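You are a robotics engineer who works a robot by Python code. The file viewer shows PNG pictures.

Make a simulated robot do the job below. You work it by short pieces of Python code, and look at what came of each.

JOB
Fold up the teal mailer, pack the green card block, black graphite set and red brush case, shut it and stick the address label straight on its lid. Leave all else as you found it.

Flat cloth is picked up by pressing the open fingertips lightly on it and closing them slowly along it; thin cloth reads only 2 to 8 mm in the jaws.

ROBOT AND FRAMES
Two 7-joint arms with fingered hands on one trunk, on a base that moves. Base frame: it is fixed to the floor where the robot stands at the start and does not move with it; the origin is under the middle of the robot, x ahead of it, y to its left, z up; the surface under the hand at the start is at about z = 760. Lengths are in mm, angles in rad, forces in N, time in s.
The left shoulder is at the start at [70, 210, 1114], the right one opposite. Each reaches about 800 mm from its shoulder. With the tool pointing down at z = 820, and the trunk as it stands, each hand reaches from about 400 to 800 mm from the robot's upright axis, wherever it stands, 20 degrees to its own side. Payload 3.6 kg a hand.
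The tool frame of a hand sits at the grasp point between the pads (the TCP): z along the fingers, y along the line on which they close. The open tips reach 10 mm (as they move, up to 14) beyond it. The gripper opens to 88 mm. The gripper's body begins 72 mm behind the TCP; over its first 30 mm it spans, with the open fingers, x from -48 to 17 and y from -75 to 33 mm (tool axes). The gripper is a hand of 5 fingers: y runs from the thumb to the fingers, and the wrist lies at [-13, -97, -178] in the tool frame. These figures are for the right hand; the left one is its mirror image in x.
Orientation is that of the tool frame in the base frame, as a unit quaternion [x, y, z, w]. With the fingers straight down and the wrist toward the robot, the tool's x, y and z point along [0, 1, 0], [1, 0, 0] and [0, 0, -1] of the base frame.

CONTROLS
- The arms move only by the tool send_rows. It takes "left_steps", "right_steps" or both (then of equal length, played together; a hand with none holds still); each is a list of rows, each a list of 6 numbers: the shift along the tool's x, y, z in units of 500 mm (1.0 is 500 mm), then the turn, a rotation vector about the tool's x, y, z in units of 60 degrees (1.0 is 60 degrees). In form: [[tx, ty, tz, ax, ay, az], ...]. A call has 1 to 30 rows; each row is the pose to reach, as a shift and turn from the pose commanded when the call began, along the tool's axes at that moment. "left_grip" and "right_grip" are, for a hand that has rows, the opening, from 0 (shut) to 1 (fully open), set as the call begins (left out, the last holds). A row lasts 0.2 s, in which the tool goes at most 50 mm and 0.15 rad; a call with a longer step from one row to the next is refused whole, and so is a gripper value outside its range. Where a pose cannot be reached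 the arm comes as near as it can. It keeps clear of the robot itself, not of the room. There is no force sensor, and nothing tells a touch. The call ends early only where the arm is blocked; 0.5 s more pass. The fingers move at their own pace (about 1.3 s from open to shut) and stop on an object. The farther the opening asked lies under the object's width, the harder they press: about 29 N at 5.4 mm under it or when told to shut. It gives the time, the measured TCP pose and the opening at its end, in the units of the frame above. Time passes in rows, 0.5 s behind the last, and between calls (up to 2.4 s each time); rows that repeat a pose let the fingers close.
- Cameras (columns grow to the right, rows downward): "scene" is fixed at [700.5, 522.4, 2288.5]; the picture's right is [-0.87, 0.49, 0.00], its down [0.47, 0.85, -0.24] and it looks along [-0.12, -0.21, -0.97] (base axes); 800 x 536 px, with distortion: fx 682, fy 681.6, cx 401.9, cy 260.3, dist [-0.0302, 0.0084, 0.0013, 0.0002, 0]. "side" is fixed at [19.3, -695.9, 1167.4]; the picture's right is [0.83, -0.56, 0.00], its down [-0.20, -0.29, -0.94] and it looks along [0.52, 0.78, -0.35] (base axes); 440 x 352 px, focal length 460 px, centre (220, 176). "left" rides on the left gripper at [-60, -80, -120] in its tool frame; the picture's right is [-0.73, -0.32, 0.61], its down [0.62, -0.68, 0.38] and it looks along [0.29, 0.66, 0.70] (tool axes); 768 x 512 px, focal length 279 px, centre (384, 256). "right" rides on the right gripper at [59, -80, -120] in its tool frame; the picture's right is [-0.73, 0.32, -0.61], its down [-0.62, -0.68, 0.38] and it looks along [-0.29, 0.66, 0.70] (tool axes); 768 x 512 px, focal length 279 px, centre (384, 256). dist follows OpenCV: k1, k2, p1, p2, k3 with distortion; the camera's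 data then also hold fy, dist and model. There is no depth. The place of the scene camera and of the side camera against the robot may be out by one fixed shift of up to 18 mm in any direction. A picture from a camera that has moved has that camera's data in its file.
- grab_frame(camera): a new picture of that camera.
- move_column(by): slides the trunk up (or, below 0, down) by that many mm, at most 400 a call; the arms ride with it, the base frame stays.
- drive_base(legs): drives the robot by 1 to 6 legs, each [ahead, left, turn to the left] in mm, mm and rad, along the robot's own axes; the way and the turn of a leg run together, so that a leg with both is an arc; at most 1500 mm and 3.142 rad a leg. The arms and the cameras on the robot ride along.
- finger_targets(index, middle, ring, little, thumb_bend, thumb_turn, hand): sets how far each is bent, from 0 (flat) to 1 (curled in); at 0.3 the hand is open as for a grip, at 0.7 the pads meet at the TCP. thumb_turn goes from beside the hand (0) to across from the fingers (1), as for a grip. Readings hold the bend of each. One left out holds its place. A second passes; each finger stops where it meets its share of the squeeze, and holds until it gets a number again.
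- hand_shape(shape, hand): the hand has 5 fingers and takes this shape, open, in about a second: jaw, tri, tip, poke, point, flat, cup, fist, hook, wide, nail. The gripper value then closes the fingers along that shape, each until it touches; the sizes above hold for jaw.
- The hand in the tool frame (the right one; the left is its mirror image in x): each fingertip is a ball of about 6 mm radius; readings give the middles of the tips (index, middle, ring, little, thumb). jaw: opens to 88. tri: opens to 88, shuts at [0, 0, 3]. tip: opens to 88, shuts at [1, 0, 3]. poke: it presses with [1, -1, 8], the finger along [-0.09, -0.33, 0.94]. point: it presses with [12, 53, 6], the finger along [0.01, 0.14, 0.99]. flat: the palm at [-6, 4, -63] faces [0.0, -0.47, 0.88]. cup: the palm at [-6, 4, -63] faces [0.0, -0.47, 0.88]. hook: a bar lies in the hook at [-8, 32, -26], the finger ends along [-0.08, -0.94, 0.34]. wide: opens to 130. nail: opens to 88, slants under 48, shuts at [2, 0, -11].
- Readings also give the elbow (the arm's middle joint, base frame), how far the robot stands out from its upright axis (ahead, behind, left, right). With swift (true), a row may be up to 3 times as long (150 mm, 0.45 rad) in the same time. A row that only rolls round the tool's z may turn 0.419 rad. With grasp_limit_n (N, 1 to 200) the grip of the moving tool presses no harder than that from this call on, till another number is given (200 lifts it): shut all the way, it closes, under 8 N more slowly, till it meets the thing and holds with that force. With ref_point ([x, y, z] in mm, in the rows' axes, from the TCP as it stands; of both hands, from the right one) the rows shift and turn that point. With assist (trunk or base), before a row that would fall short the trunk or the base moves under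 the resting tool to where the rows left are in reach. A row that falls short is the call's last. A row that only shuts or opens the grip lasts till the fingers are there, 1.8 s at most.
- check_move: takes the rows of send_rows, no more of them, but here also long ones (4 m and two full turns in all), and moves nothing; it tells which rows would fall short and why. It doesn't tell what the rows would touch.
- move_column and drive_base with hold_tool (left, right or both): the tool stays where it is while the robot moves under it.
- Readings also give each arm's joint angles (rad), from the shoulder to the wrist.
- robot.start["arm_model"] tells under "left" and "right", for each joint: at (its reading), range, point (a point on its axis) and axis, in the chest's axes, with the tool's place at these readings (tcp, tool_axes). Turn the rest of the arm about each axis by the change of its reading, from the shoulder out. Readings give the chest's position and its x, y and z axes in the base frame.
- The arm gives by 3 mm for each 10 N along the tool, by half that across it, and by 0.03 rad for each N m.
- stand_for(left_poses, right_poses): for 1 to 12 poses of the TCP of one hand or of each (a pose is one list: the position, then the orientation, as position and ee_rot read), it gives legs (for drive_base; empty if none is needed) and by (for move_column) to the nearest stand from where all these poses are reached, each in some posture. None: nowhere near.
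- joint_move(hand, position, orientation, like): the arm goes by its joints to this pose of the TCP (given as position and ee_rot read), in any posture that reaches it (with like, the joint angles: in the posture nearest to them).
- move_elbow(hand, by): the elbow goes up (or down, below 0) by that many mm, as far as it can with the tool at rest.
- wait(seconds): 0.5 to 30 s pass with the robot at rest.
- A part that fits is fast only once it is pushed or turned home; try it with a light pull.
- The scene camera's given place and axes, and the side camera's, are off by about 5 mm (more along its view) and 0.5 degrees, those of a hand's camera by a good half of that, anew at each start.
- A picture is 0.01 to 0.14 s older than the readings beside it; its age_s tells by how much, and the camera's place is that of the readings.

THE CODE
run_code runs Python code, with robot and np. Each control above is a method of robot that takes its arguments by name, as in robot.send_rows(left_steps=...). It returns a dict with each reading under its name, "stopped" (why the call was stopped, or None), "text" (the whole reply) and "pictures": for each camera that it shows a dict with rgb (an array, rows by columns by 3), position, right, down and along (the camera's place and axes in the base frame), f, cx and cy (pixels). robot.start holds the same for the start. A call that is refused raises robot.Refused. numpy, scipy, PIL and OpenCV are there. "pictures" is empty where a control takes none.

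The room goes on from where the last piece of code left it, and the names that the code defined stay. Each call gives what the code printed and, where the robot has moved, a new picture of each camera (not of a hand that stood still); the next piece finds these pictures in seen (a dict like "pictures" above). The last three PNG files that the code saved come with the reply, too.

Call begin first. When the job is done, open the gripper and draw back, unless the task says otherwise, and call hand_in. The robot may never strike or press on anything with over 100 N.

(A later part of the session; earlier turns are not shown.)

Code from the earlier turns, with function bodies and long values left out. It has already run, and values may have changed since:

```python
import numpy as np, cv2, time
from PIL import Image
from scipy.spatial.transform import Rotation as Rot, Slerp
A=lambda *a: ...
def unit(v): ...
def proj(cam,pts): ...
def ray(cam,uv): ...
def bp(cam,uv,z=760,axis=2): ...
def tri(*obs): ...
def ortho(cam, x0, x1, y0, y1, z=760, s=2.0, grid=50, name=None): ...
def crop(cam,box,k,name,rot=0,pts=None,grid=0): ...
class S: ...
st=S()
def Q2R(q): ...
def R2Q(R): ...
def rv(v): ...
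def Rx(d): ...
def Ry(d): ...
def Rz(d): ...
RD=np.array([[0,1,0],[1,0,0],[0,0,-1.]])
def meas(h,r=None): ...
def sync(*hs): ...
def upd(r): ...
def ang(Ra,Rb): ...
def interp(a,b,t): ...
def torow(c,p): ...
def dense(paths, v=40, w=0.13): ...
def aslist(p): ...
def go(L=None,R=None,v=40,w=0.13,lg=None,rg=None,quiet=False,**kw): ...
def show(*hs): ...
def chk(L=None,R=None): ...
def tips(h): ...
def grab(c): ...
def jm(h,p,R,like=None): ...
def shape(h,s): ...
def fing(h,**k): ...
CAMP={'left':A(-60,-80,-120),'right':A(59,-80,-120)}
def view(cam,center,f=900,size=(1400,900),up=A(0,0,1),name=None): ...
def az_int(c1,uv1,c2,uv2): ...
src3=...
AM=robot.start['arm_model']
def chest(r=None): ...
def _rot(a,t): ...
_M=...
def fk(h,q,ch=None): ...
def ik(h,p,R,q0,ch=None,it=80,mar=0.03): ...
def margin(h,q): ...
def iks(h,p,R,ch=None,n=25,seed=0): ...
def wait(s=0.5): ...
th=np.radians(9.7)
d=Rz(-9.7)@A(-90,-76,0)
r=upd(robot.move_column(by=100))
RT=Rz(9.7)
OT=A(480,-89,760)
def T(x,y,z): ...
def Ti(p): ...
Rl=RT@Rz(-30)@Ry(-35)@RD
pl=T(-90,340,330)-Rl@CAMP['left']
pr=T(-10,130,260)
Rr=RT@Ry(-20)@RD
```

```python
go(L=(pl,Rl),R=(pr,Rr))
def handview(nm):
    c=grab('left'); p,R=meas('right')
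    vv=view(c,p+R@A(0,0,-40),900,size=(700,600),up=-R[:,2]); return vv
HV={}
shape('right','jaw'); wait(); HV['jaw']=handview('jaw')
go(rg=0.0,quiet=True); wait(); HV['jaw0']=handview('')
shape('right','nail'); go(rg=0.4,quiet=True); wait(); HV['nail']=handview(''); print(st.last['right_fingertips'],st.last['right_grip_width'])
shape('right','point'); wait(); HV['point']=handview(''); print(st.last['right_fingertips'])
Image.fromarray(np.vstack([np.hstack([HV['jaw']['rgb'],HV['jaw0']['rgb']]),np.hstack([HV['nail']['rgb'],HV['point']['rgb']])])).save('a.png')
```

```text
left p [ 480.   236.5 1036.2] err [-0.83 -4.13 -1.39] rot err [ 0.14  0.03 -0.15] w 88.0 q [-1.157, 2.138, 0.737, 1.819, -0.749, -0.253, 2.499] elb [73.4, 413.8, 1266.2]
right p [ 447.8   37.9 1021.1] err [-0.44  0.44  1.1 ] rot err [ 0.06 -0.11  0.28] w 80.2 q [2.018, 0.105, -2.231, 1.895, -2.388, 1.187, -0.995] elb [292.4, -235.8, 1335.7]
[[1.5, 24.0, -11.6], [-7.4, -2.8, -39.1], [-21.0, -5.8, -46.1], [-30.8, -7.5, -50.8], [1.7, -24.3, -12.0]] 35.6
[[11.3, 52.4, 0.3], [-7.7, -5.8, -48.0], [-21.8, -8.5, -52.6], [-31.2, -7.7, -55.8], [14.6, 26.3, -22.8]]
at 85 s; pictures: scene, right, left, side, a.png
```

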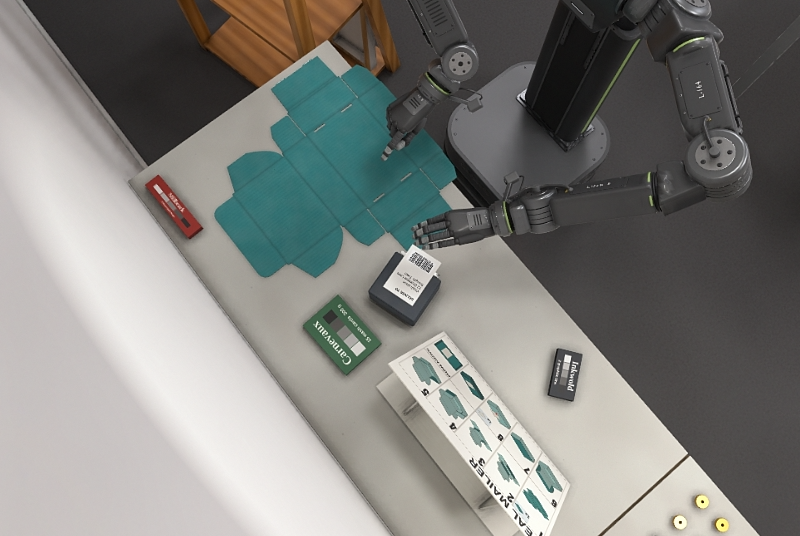

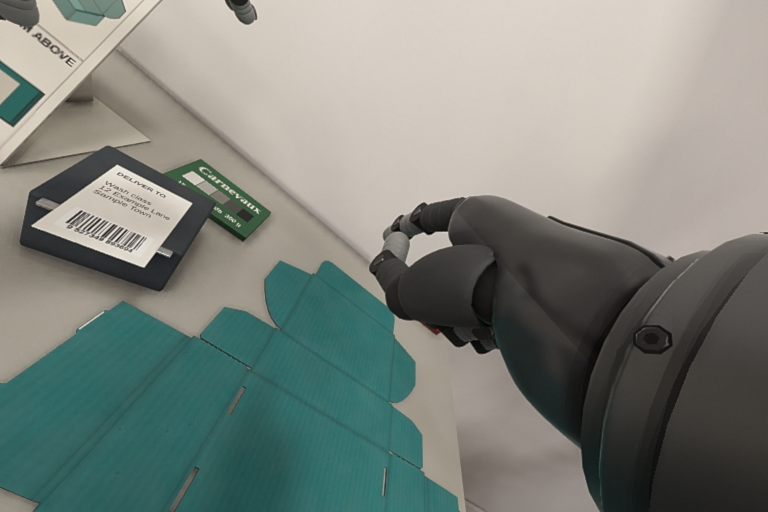

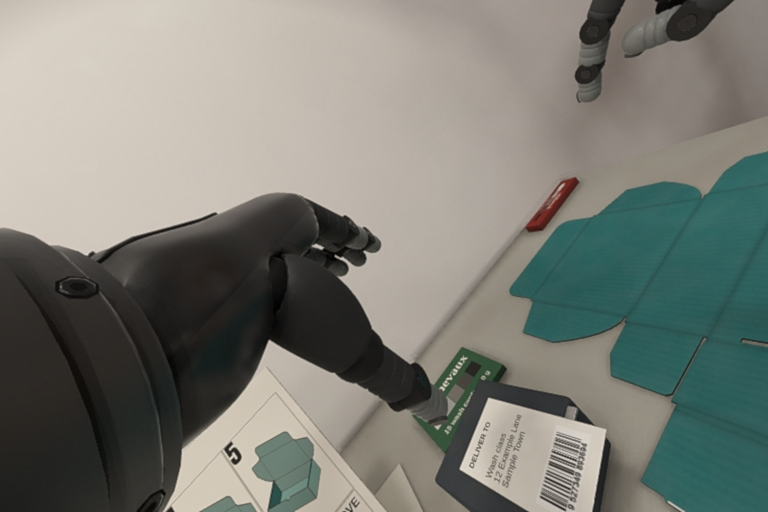

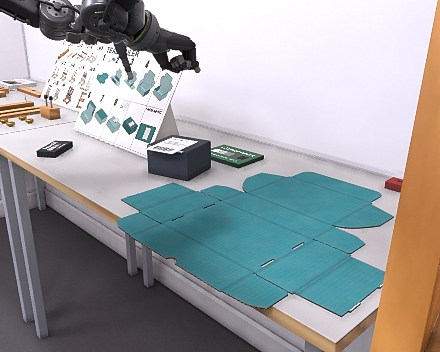

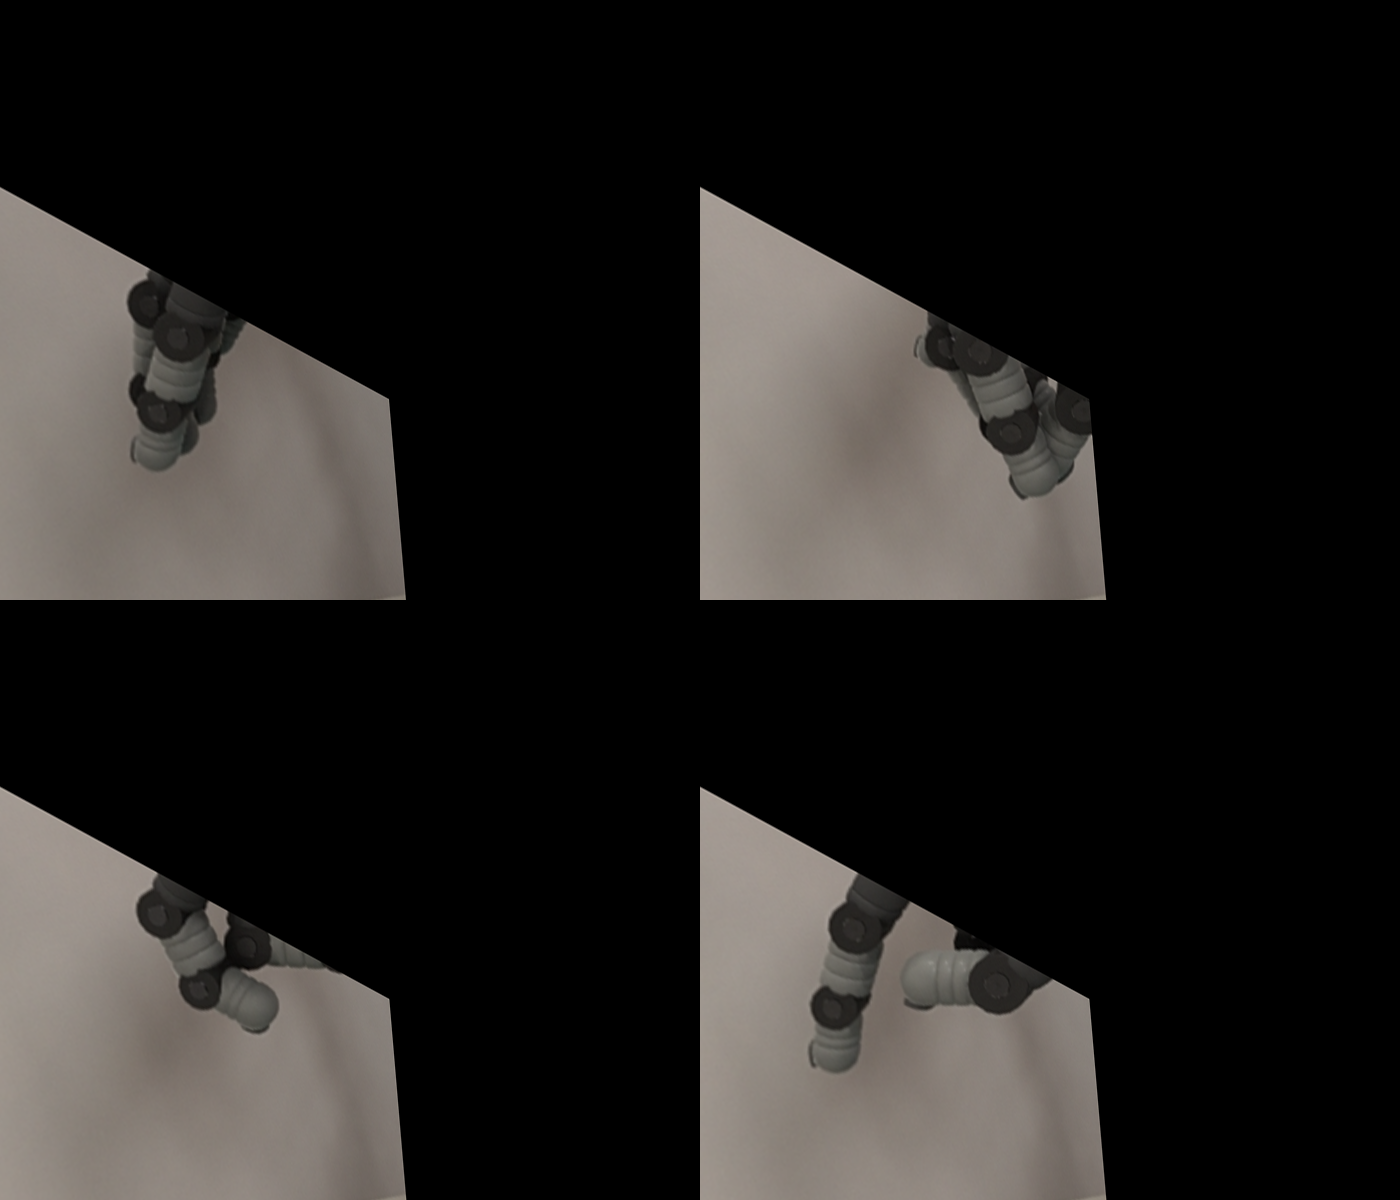

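```python
go(R=(T(-10,90,230),Rr))
Rl=RT@Rz(-50)@Ry(-35)@RD; pl=T(-80,370,390)-Rl@CAMP['left']; print(Ti(pl))
sol=iks('left',pl,Rl)
for m,q,Ps in sol[:3]: print(round(m,2),q,Ti(Ps[3]))
q,e,a,Ps=ik('left',pl,Rl,[0.73,1.,-0.73,1.79,1.06,-0.48,0.13]); print(q,e,a)
go(L=(T(0,420,380),st.cmd['left'][1]))
jm('left',pl,Rl,q)
```

```text
right p [455.8  -1.8 991.1] err [0.82 0.17 1.1 ] rot err [ 0.02 -0.02  0.02] w 80.6 q [1.93, 0.23, -2.262, 1.953, -2.538, 1.203, -0.991] elb [307.2, -274.8, 1303.0]
[ 52.33 305.64 337.59]
0.57 [ 0.82  0.86 -0.53  1.61  1.69 -0.84 -0.58] [-315.73  538.88  327.55]
0.43 [ 0.74  0.73 -0.33  1.61  1.55 -0.99 -0.57] [-309.86  514.39  298.53]
0.42 [ 0.74  0.73 -0.33  1.61  1.55 -0.99 -0.57] [-309.68  513.66  297.82]
[ 0.96  0.97 -0.79  1.61  1.85 -0.7  -0.62] 0.0019307851326905343 0.0004464133975636772
left p [ 409.2  324.6 1139.2] err [-0.03 -0.4  -0.8 ] rot err [-0.04  0.04 -0.14] w 88.0 q [-0.436, 1.805, 0.337, 1.92, -0.826, 0.168, 2.534] elb [-46.1, 442.7, 1275.2]
left p [ 480.7  220.4 1097.4] err [ 0.62 -0.69 -0.19] rot err [-0.13 -0.05 -0.09] w 88.0 q [0.935, 0.963, -0.744, 1.634, 1.819, -0.716, -0.597] elb [66.8, 405.3, 1114.9]
at 92 s; pictures: scene, right, left, side
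```

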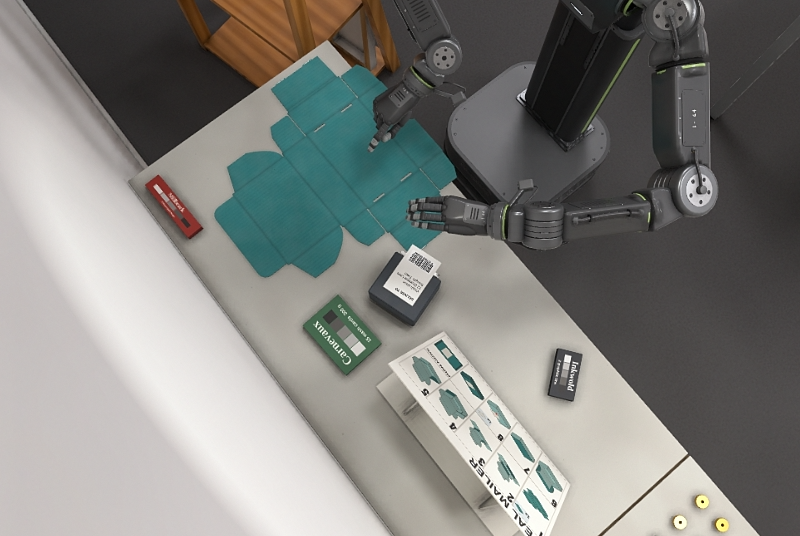

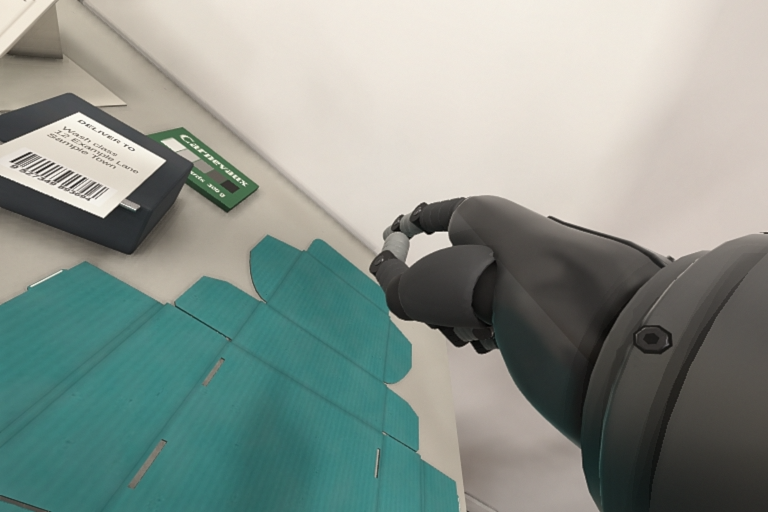

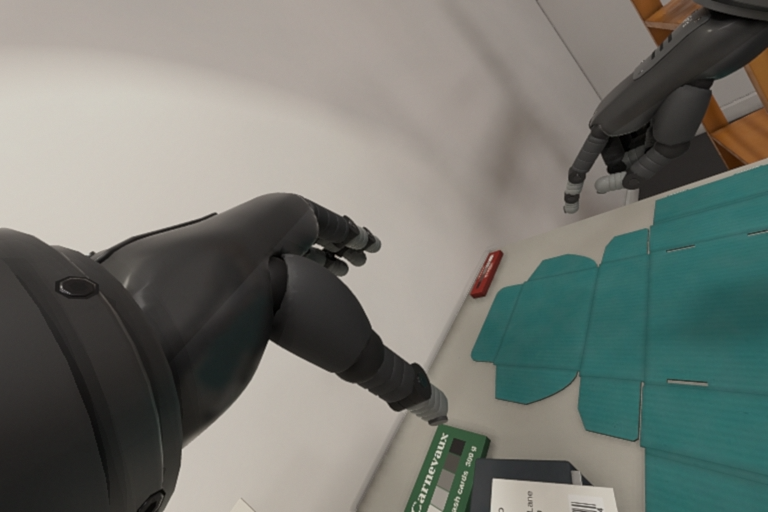

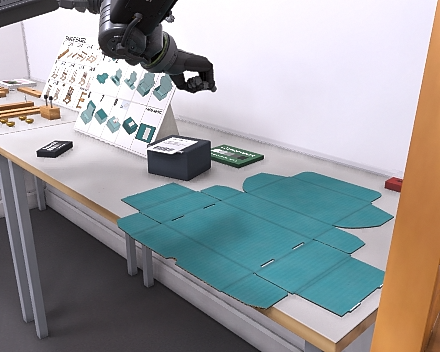

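```python
def planeview(cam,o,eu,ev,u0,u1,v0,v1,s=3,grid=20,name=None):
    # picture right = +eu, picture down = +ev
    W=int((u1-u0)*s);H=int((v1-v0)*s)
    U,V=np.meshgrid(u0+(np.arange(W)+.5)/s,v0+(np.arange(H)+.5)/s)
    uv=proj(cam,(o+U[...,None]*eu+V[...,None]*ev).reshape(-1,3)).reshape(H,W,2).astype(np.float32)
    im=np.ascontiguousarray(cv2.remap(cam['rgb'],uv[...,0]-.5,uv[...,1]-.5,cv2.INTER_CUBIC))
    if grid:
        ov=im.copy()
        for x in np.arange(np.ceil(u0/grid)*grid,u1,grid):
            c=int((x-u0)*s); cv2.line(ov,(c,0),(c,H),(255,255,0),1)
            for t in (im,ov): cv2.putText(t,str(int(x)),(c+2,12),0,.4,(255,0,0),1)
        for y in np.arange(np.ceil(v0/grid)*grid,v1,grid):
            r=int((y-v0)*s); cv2.line(ov,(0,r),(W,r),(255,255,0),1)
            for t in (im,ov): cv2.putText(t,str(int(y)),(2,r-2),0,.4,(255,0,0),1)
        im=cv2.addWeighted(im,.75,ov,.25,0)
    if name: Image.fromarray(im).save(name)
    return im
Rr2=RT@Rx(25)@Ry(-20)@RD
go(R=(T(10,150,215),Rr2))
def hv(lbl):
    c=grab('left'); p,R=meas('right')
    im=planeview(c,p+5*R[:,0],-R[:,1],R[:,2],-110,90,-140,25,s=2.6)
    im=np.clip((im/255.)**0.65*255,0,255).astype(np.uint8)
    cv2.putText(im,lbl,(30,40),0,.8,(255,0,0),2); print(lbl,st.last['right_fingertips'],st.last['right_grip_width'],R.T@(c['position']-p))
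    return im
ims=[]
wait(); ims.append(hv('point'))
for s in ['jaw','poke','flat','hook','wide']:
    shape('right',s); wait(1); ims.append(hv(s))
Image.fromarray(np.vstack([np.hstack(ims[:3]),np.hstack(ims[3:])])).save('a.png')
ims=[]
shape('right','jaw'); go(rg=0,quiet=True); wait(); ims.append(hv('jaw0'))
shape('right','tip'); wait(1); ims.append(hv('tip'))
go(rg=0,quiet=True); wait(); ims.append(hv('tip0'))
shape('right','nail'); go(rg=0.5,quiet=True); wait(1); ims.append(hv('nail.5'))
go(rg=0.0,quiet=True); wait(1); ims.append(hv('nail0'))
shape('right','cup'); wait(1); ims.append(hv('cup'))
Image.fromarray(np.vstack([np.hstack(ims[:3]),np.hstack(ims[3:])])).save('b.png')
```

```text
right p [465.6  59.9 975.5] err [ 1.02 -0.64  0.5 ] rot err [-0.43 -0.07 -0.34] w 80.6 q [1.723, 0.279, -2.136, 1.834, -2.801, 1.054, -0.703] elb [314.7, -284.5, 1243.5]
point [[11.3, 52.4, 0.3], [-7.7, -5.8, -48.0], [-21.2, -7.9, -52.7], [-31.2, -7.7, -55.8], [14.6, 26.3, -22.8]] 80.6 [273.7  -62.08 -95.73]
jaw [[4.4, 49.9, 1.1], [-9.0, 49.5, 2.9], [-23.0, 50.1, -0.1], [-36.3, 47.4, -16.0], [0.9, -50.8, 1.3]] 85.9 [273.12 -62.72 -95.66]
poke [[2.2, 1.4, 2.7], [-8.4, -3.0, -38.8], [-21.0, -5.8, -46.3], [-31.5, -6.4, -51.7], [4.9, -3.2, -34.0]] 0.0 [273.12 -62.72 -95.66]
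flat [[10.5, 79.7, -18.8], [-8.9, 88.9, -16.2], [-26.9, 81.6, -20.0], [-46.6, 62.6, -29.8], [34.9, 46.9, -40.4]] 0.0 [273.12 -62.72 -95.66]
hook [[7.4, 28.9, -13.6], [-9.3, 31.2, -9.1], [-23.1, 26.5, -12.5], [-38.7, 18.7, -25.8], [41.6, 40.8, -35.4]] 40.1 [273.12 -62.72 -95.66]
wide [[5.2, 70.0, -11.9], [-8.1, 71.7, -11.3], [-22.8, 72.1, -14.2], [-39.4, 65.6, -32.0], [0.4, -71.3, -12.8]] 128.7 [273.12 -62.72 -95.66]
jaw0 [[5.4, -1.4, 2.2], [-8.8, 0.6, 2.3], [-22.7, 2.3, 0.2], [-36.4, 4.9, -9.7], [-0.7, 1.4, 0.5]] 0.1 [273.12 -62.72 -95.66]
tip [[0.6, 47.4, 1.8], [-8.0, -3.9, -40.0], [-21.1, -6.3, -46.1], [-31.5, -7.0, -52.1], [-0.1, -49.6, 0.2]] 80.8 [273.12 -62.72 -95.66]
tip0 [[0.4, 17.0, 2.3], [-8.4, -1.1, -43.7], [-21.0, -5.1, -51.1], [-30.1, -5.9, -56.7], [1.9, 14.8, -5.3]] 9.3 [273.12 -62.72 -95.66]
nail.5 [[1.3, 28.8, -11.1], [-8.3, -3.2, -39.9], [-21.7, -6.8, -47.2], [-31.2, -7.7, -52.1], [-0.1, -27.8, -10.8]] 43.6 [273.12 -62.72 -95.66]
nail0 [[4.5, 2.3, -11.0], [-6.9, -2.2, -46.3], [-20.5, -5.9, -52.3], [-29.9, -7.5, -56.8], [2.7, -5.0, -12.9]] 0.0 [273.12 -62.72 -95.66]
cup [[16.2, 83.4, -23.8], [-7.9, 91.8, -19.9], [-32.0, 86.1, -24.3], [-54.0, 62.7, -31.6], [45.0, 34.0, -29.8]] 60.0 [273.12 -62.72 -95.66]
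at 128 s; pictures: scene, right, side, a.png, b.png
```

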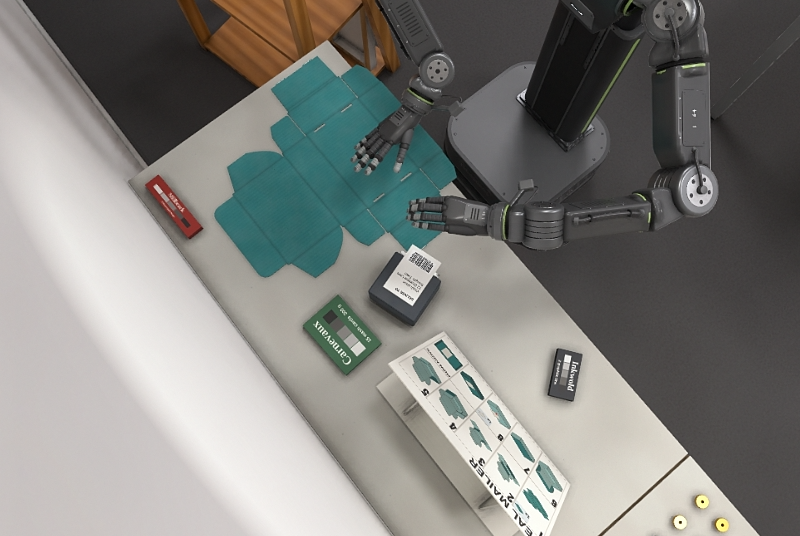

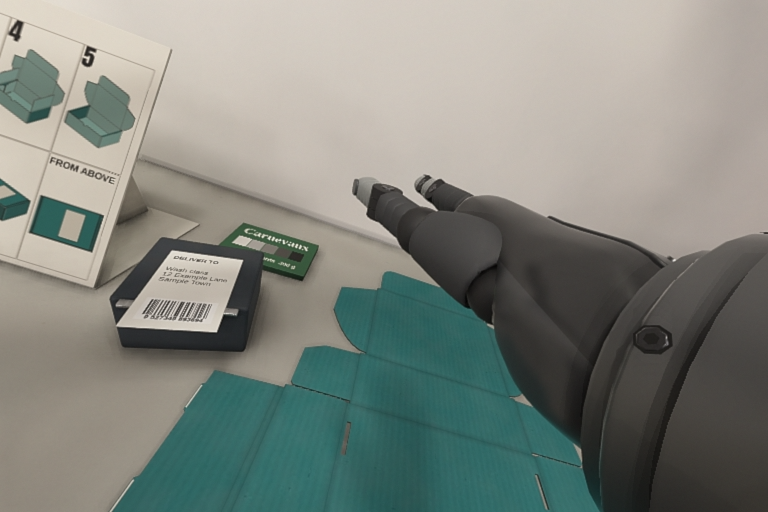

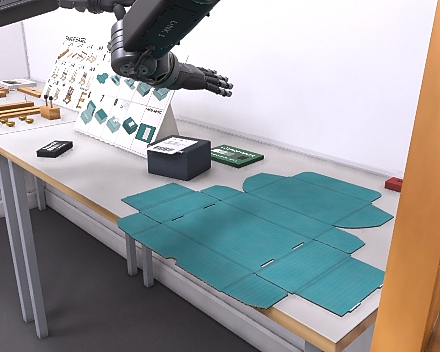

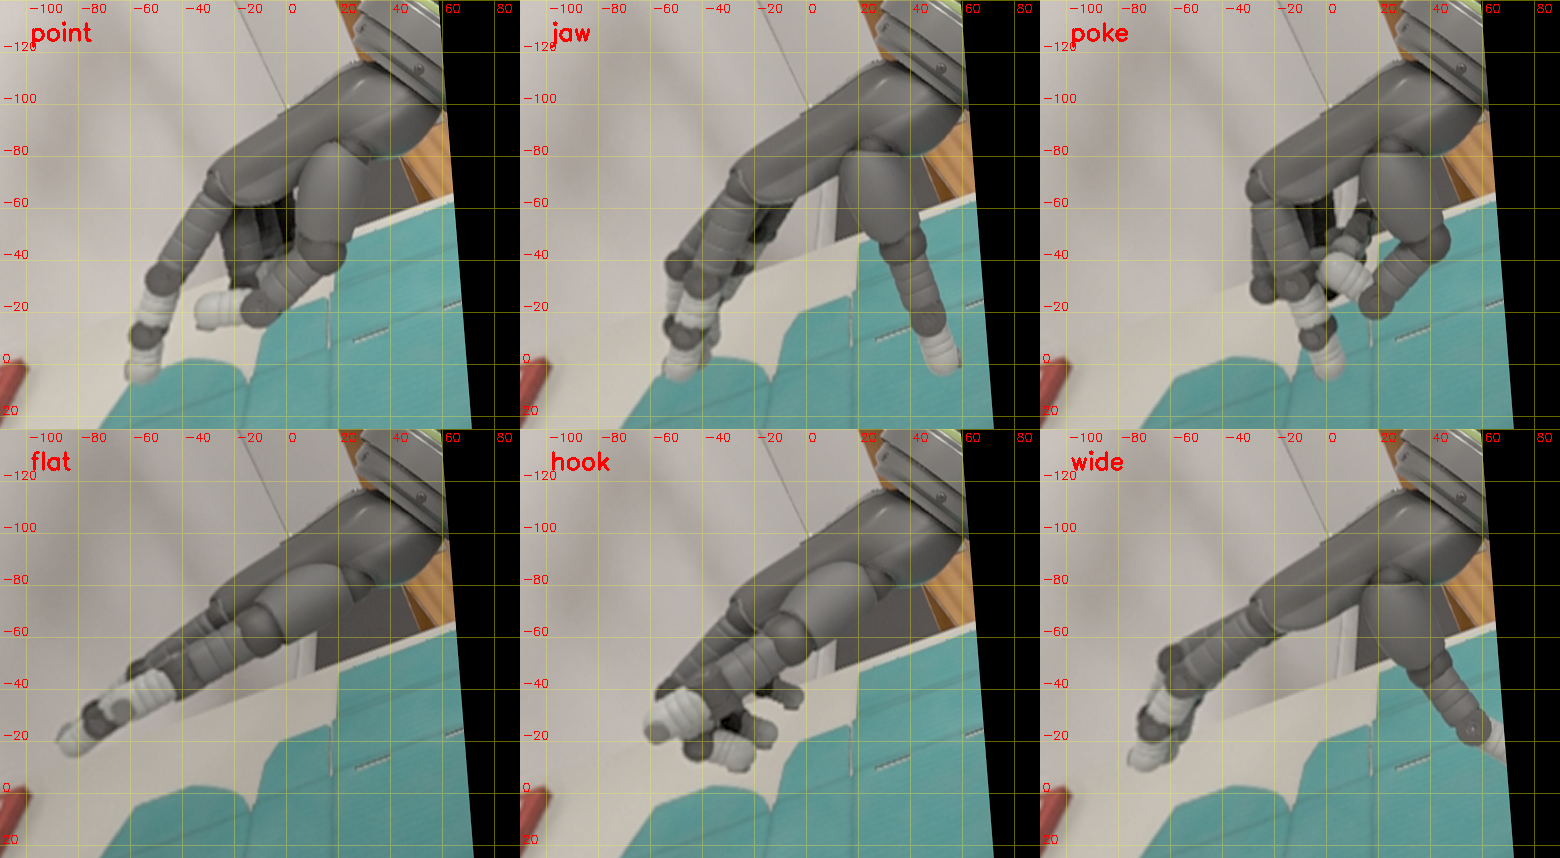

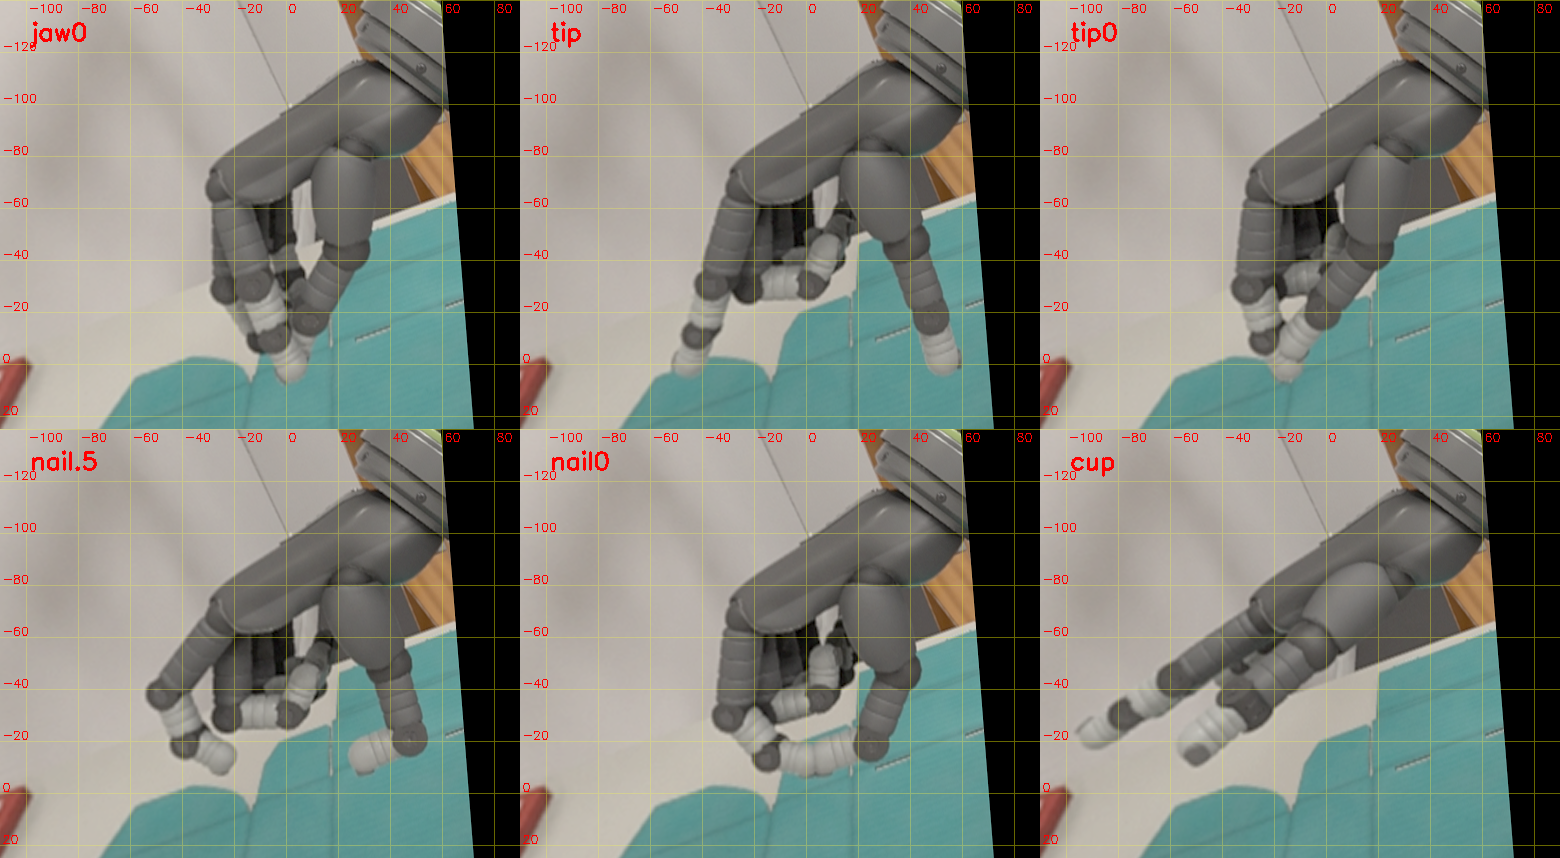

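```python
def orthoT(cam,x0,x1,y0,y1,z=3,s=2.0,grid=50,name=None):
    # table frame: picture up=+X, left=+Y ; labels are -Y (columns) and -X (rows)
    im=planeview(cam,T(0,0,z),-RT[:,1],-RT[:,0],-y1,-y0,-x1,-x0,s=s,grid=0)
    H,W=im.shape[:2]
    if grid:
        ov=im.copy()
        for x in np.arange(np.ceil(x0/grid)*grid,x1,grid):
            r=int((x1-x)*s); cv2.line(ov,(0,r),(W,r),(255,255,0),1)
            for t in (im,ov): cv2.putText(t,str(int(x)),(2,r-2),0,.45,(255,0,0),1)
        for y in np.arange(np.ceil(y0/grid)*grid,y1,grid):
            c=int((y1-y)*s); cv2.line(ov,(c,0),(c,H),(255,255,0),1)
            for t in (im,ov): cv2.putText(t,str(int(y)),(c+2,12),0,.45,(255,0,0),1)
        im=cv2.addWeighted(im,.75,ov,.25,0)
    if name: Image.fromarray(im).save(name)
    return im
shape('right','jaw'); shape('left','jaw')
views=[]
def snap(h):
    wait(); c=grab(h); c=dict(c); c['hand']=h; c['tool']=meas(h); views.append(c); return c
# left hand away, right hand looks
go(L=(T(-60,400,300),RT@Rz(-15)@Ry(-15)@RD))
go(R=(T(-30,-110,200),RT@Rz(0)@Ry(-5)@RD)); snap('right'); snap('left')
go(R=(T(90,-120,220),RT@Rz(-10)@Ry(-5)@RD)); snap('right')
go(R=(T(-90,-120,180),RT@Rz(-10)@Ry(-10)@RD)); snap('right')
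go(R=(T(-120,-140,300),RT@Rz(0)@Ry(-10)@RD))
go(L=(T(-30,130,200),RT@Rz(0)@Ry(-5)@RD)); snap('left')
go(L=(T(120,140,220),RT@Rz(10)@Ry(-5)@RD)); snap('left')
go(L=(T(-100,200,170),RT@Rz(10)@Ry(-10)@RD)); snap('left')
Image.fromarray(np.vstack([np.hstack([orthoT(views[i],-180,400,-300,300,s=0.85) for i in (0,2,3)]),np.hstack([orthoT(views[i],-180,400,-300,300,s=0.85) for i in (4,5,6)])])).save('a.png')
```

```text
left p [ 352.6  296.9 1061. ] err [-0.86  1.73  1.  ] rot err [-0.05 -0.05  0.06] w 88.0 q [0.853, 1.45, -0.824, 2.203, 1.037, -0.852, 0.635] elb [-50.1, 448.9, 1188.3]
right p [ 470.2 -203.9  960.2] err [ 1.24 -1.42  0.2 ] rot err [ 0.15  0.05 -0.11] w 82.2 q [1.803, 0.967, -2.149, 2.058, -2.449, 0.937, -1.658] elb [240.6, -477.0, 1248.8]
right p [ 586.7 -190.5  977.2] err [-2.23  1.62 -2.8 ] rot err [ 0.02  0.14 -0.1 ] w 82.2 q [1.752, 0.698, -2.065, 1.539, -2.182, 0.885, -1.784] elb [287.0, -407.4, 1249.6]
right p [ 409.3 -224.8  941.5] err [-2.21 -2.35  1.5 ] rot err [ 0.02 -0.22  0.06] w 82.2 q [1.73, 1.056, -2.187, 2.321, -2.738, 1.23, -1.335] elb [223.4, -497.4, 1224.5]
right p [ 383.1 -248.8 1059.4] err [-2.2  -1.58 -0.6 ] rot err [-0.12 -0.02  0.06] w 82.2 q [2.047, 1.367, -2.066, 2.492, -2.327, 1.164, -1.84] elb [143.5, -551.5, 1241.7]
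left p [428.8  33.8 962.3] err [ 0.27 -0.29  2.3 ] rot err [-0.09  0.12 -0.37] w 88.0 q [1.422, 0.466, -1.662, 1.902, 0.654, -1.412, 1.555] elb [205.0, 297.8, 1169.2]
left p [576.1  68.  982.2] err [ 1.4  -1.22  2.2 ] rot err [-0.05  0.06 -0.23] w 88.0 q [1.557, 0.209, -1.763, 1.168, 0.906, -1.14, 1.365] elb [239.1, 229.5, 1206.7]
left p [347.3  92.7 933.4] err [-0.43  1.41  3.4 ] rot err [-0.2  -0.25 -0.1 ] w 88.0 q [1.838, 0.435, -2.306, 2.244, 0.604, -1.393, 2.288] elb [205.8, 295.0, 1270.5]
at 147 s; pictures: scene, right, left, side, a.png
```

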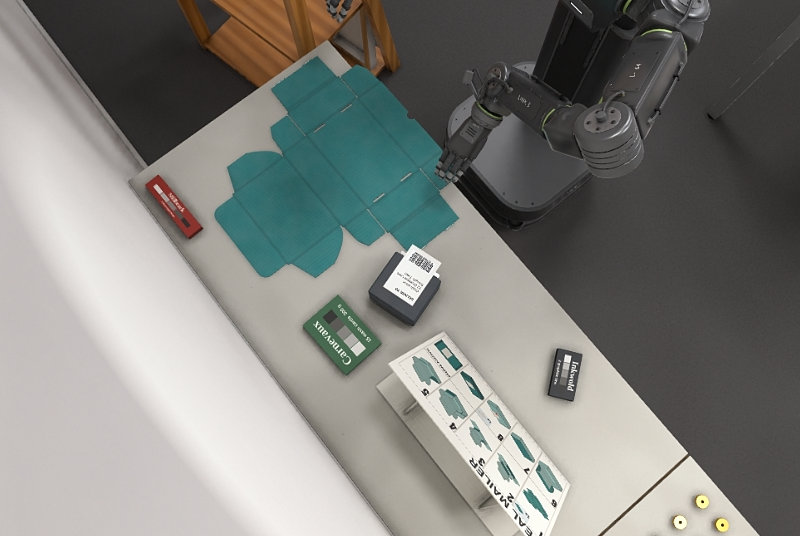

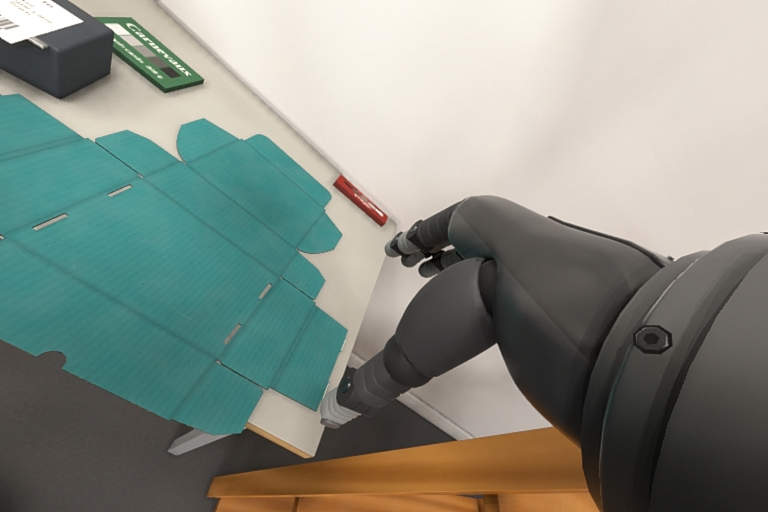

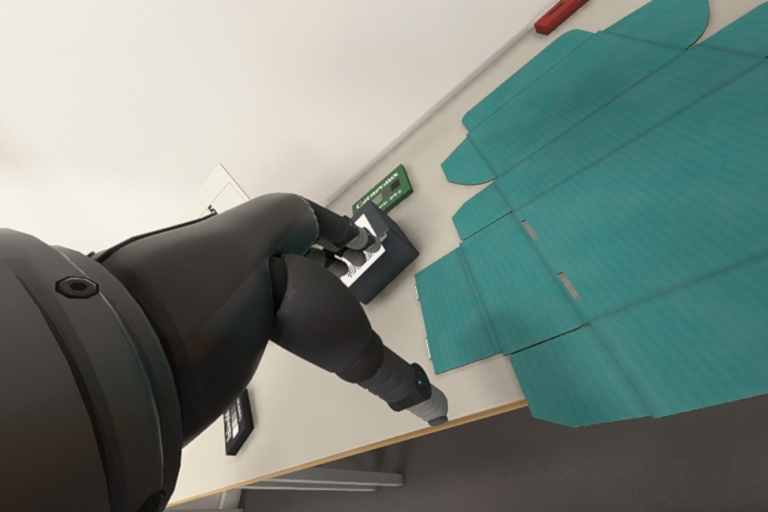

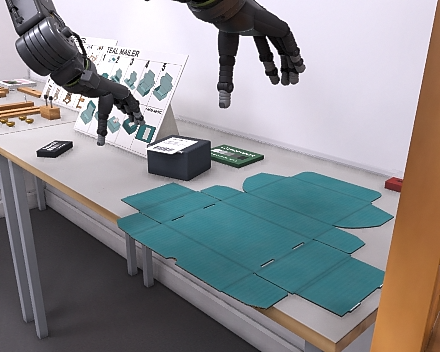

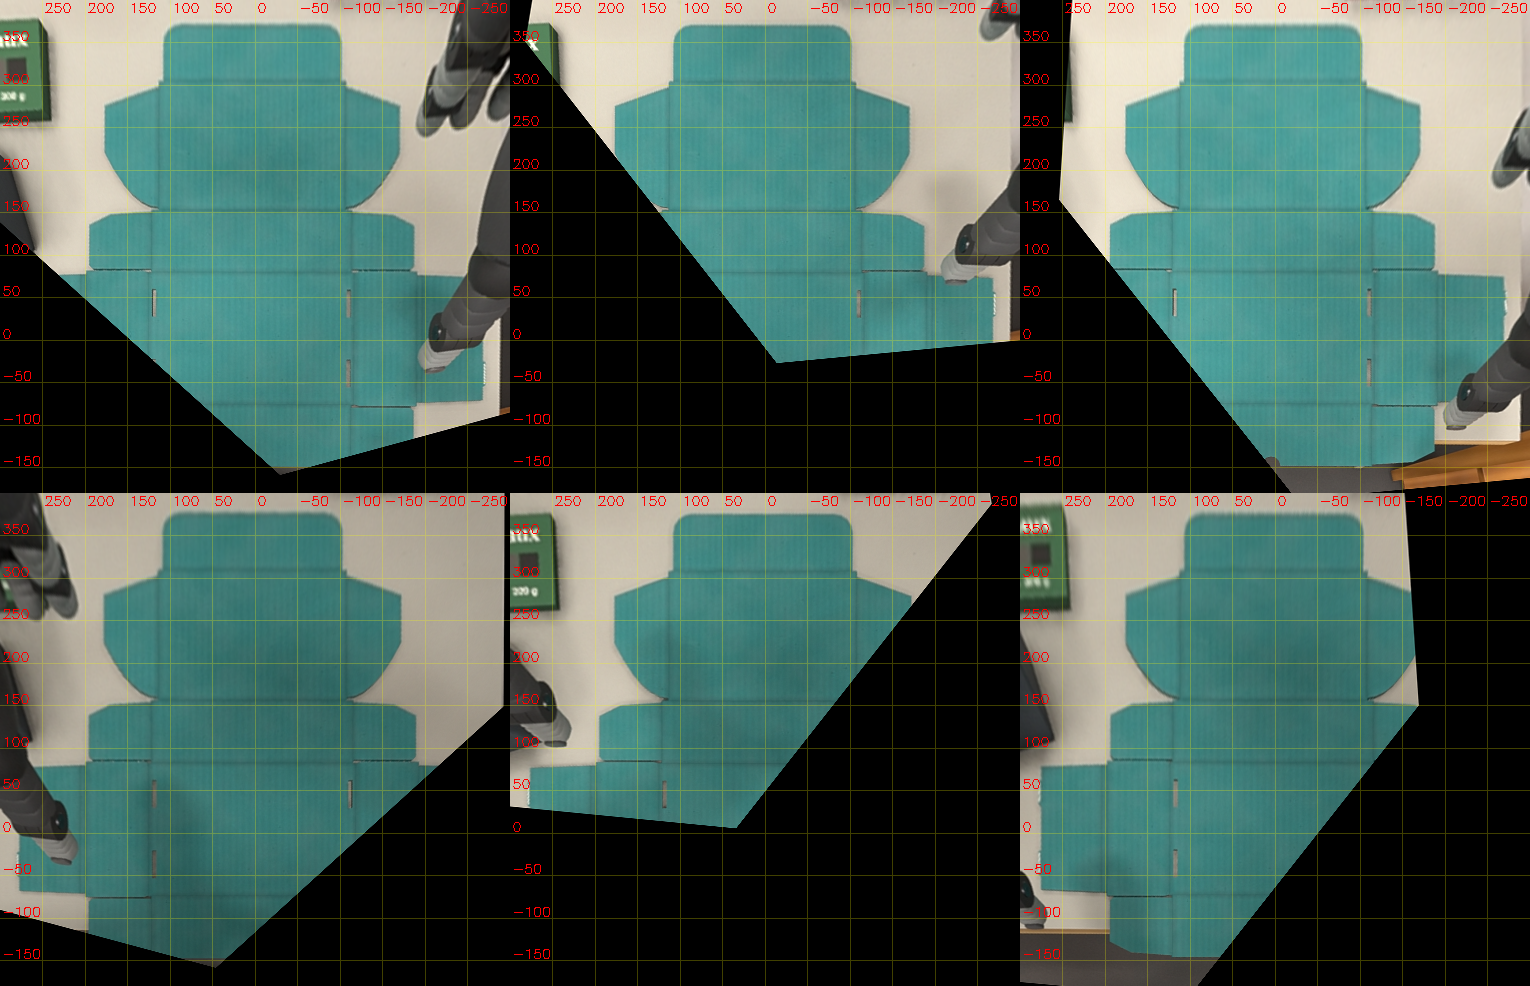

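```python
snap('right'); sc1=seen['scene']; sd1=seen['side']
r=upd(robot.drive_base(legs=[[0,80,0]])); wait(); sync()
print(r['robot x, y, heading'],Ti(r['chest position']),Ti(r['right_elbow']))
orthoT(views[3],-160,200,-290,60,s=4,grid=20,name='a.png')
orthoT(views[2],60,390,-210,200,s=3.5,grid=20,name='b.png')
orthoT(views[6],-160,200,-40,300,s=4,grid=20,name='c.png');
```

```text
[-105.0, 3.3, 0.163] [-558.36  185.33  453.2 ] [-407.88 -318.43  482.1 ]
at 150 s; pictures: scene, right, left, side, a.png, b.png, c.png
```

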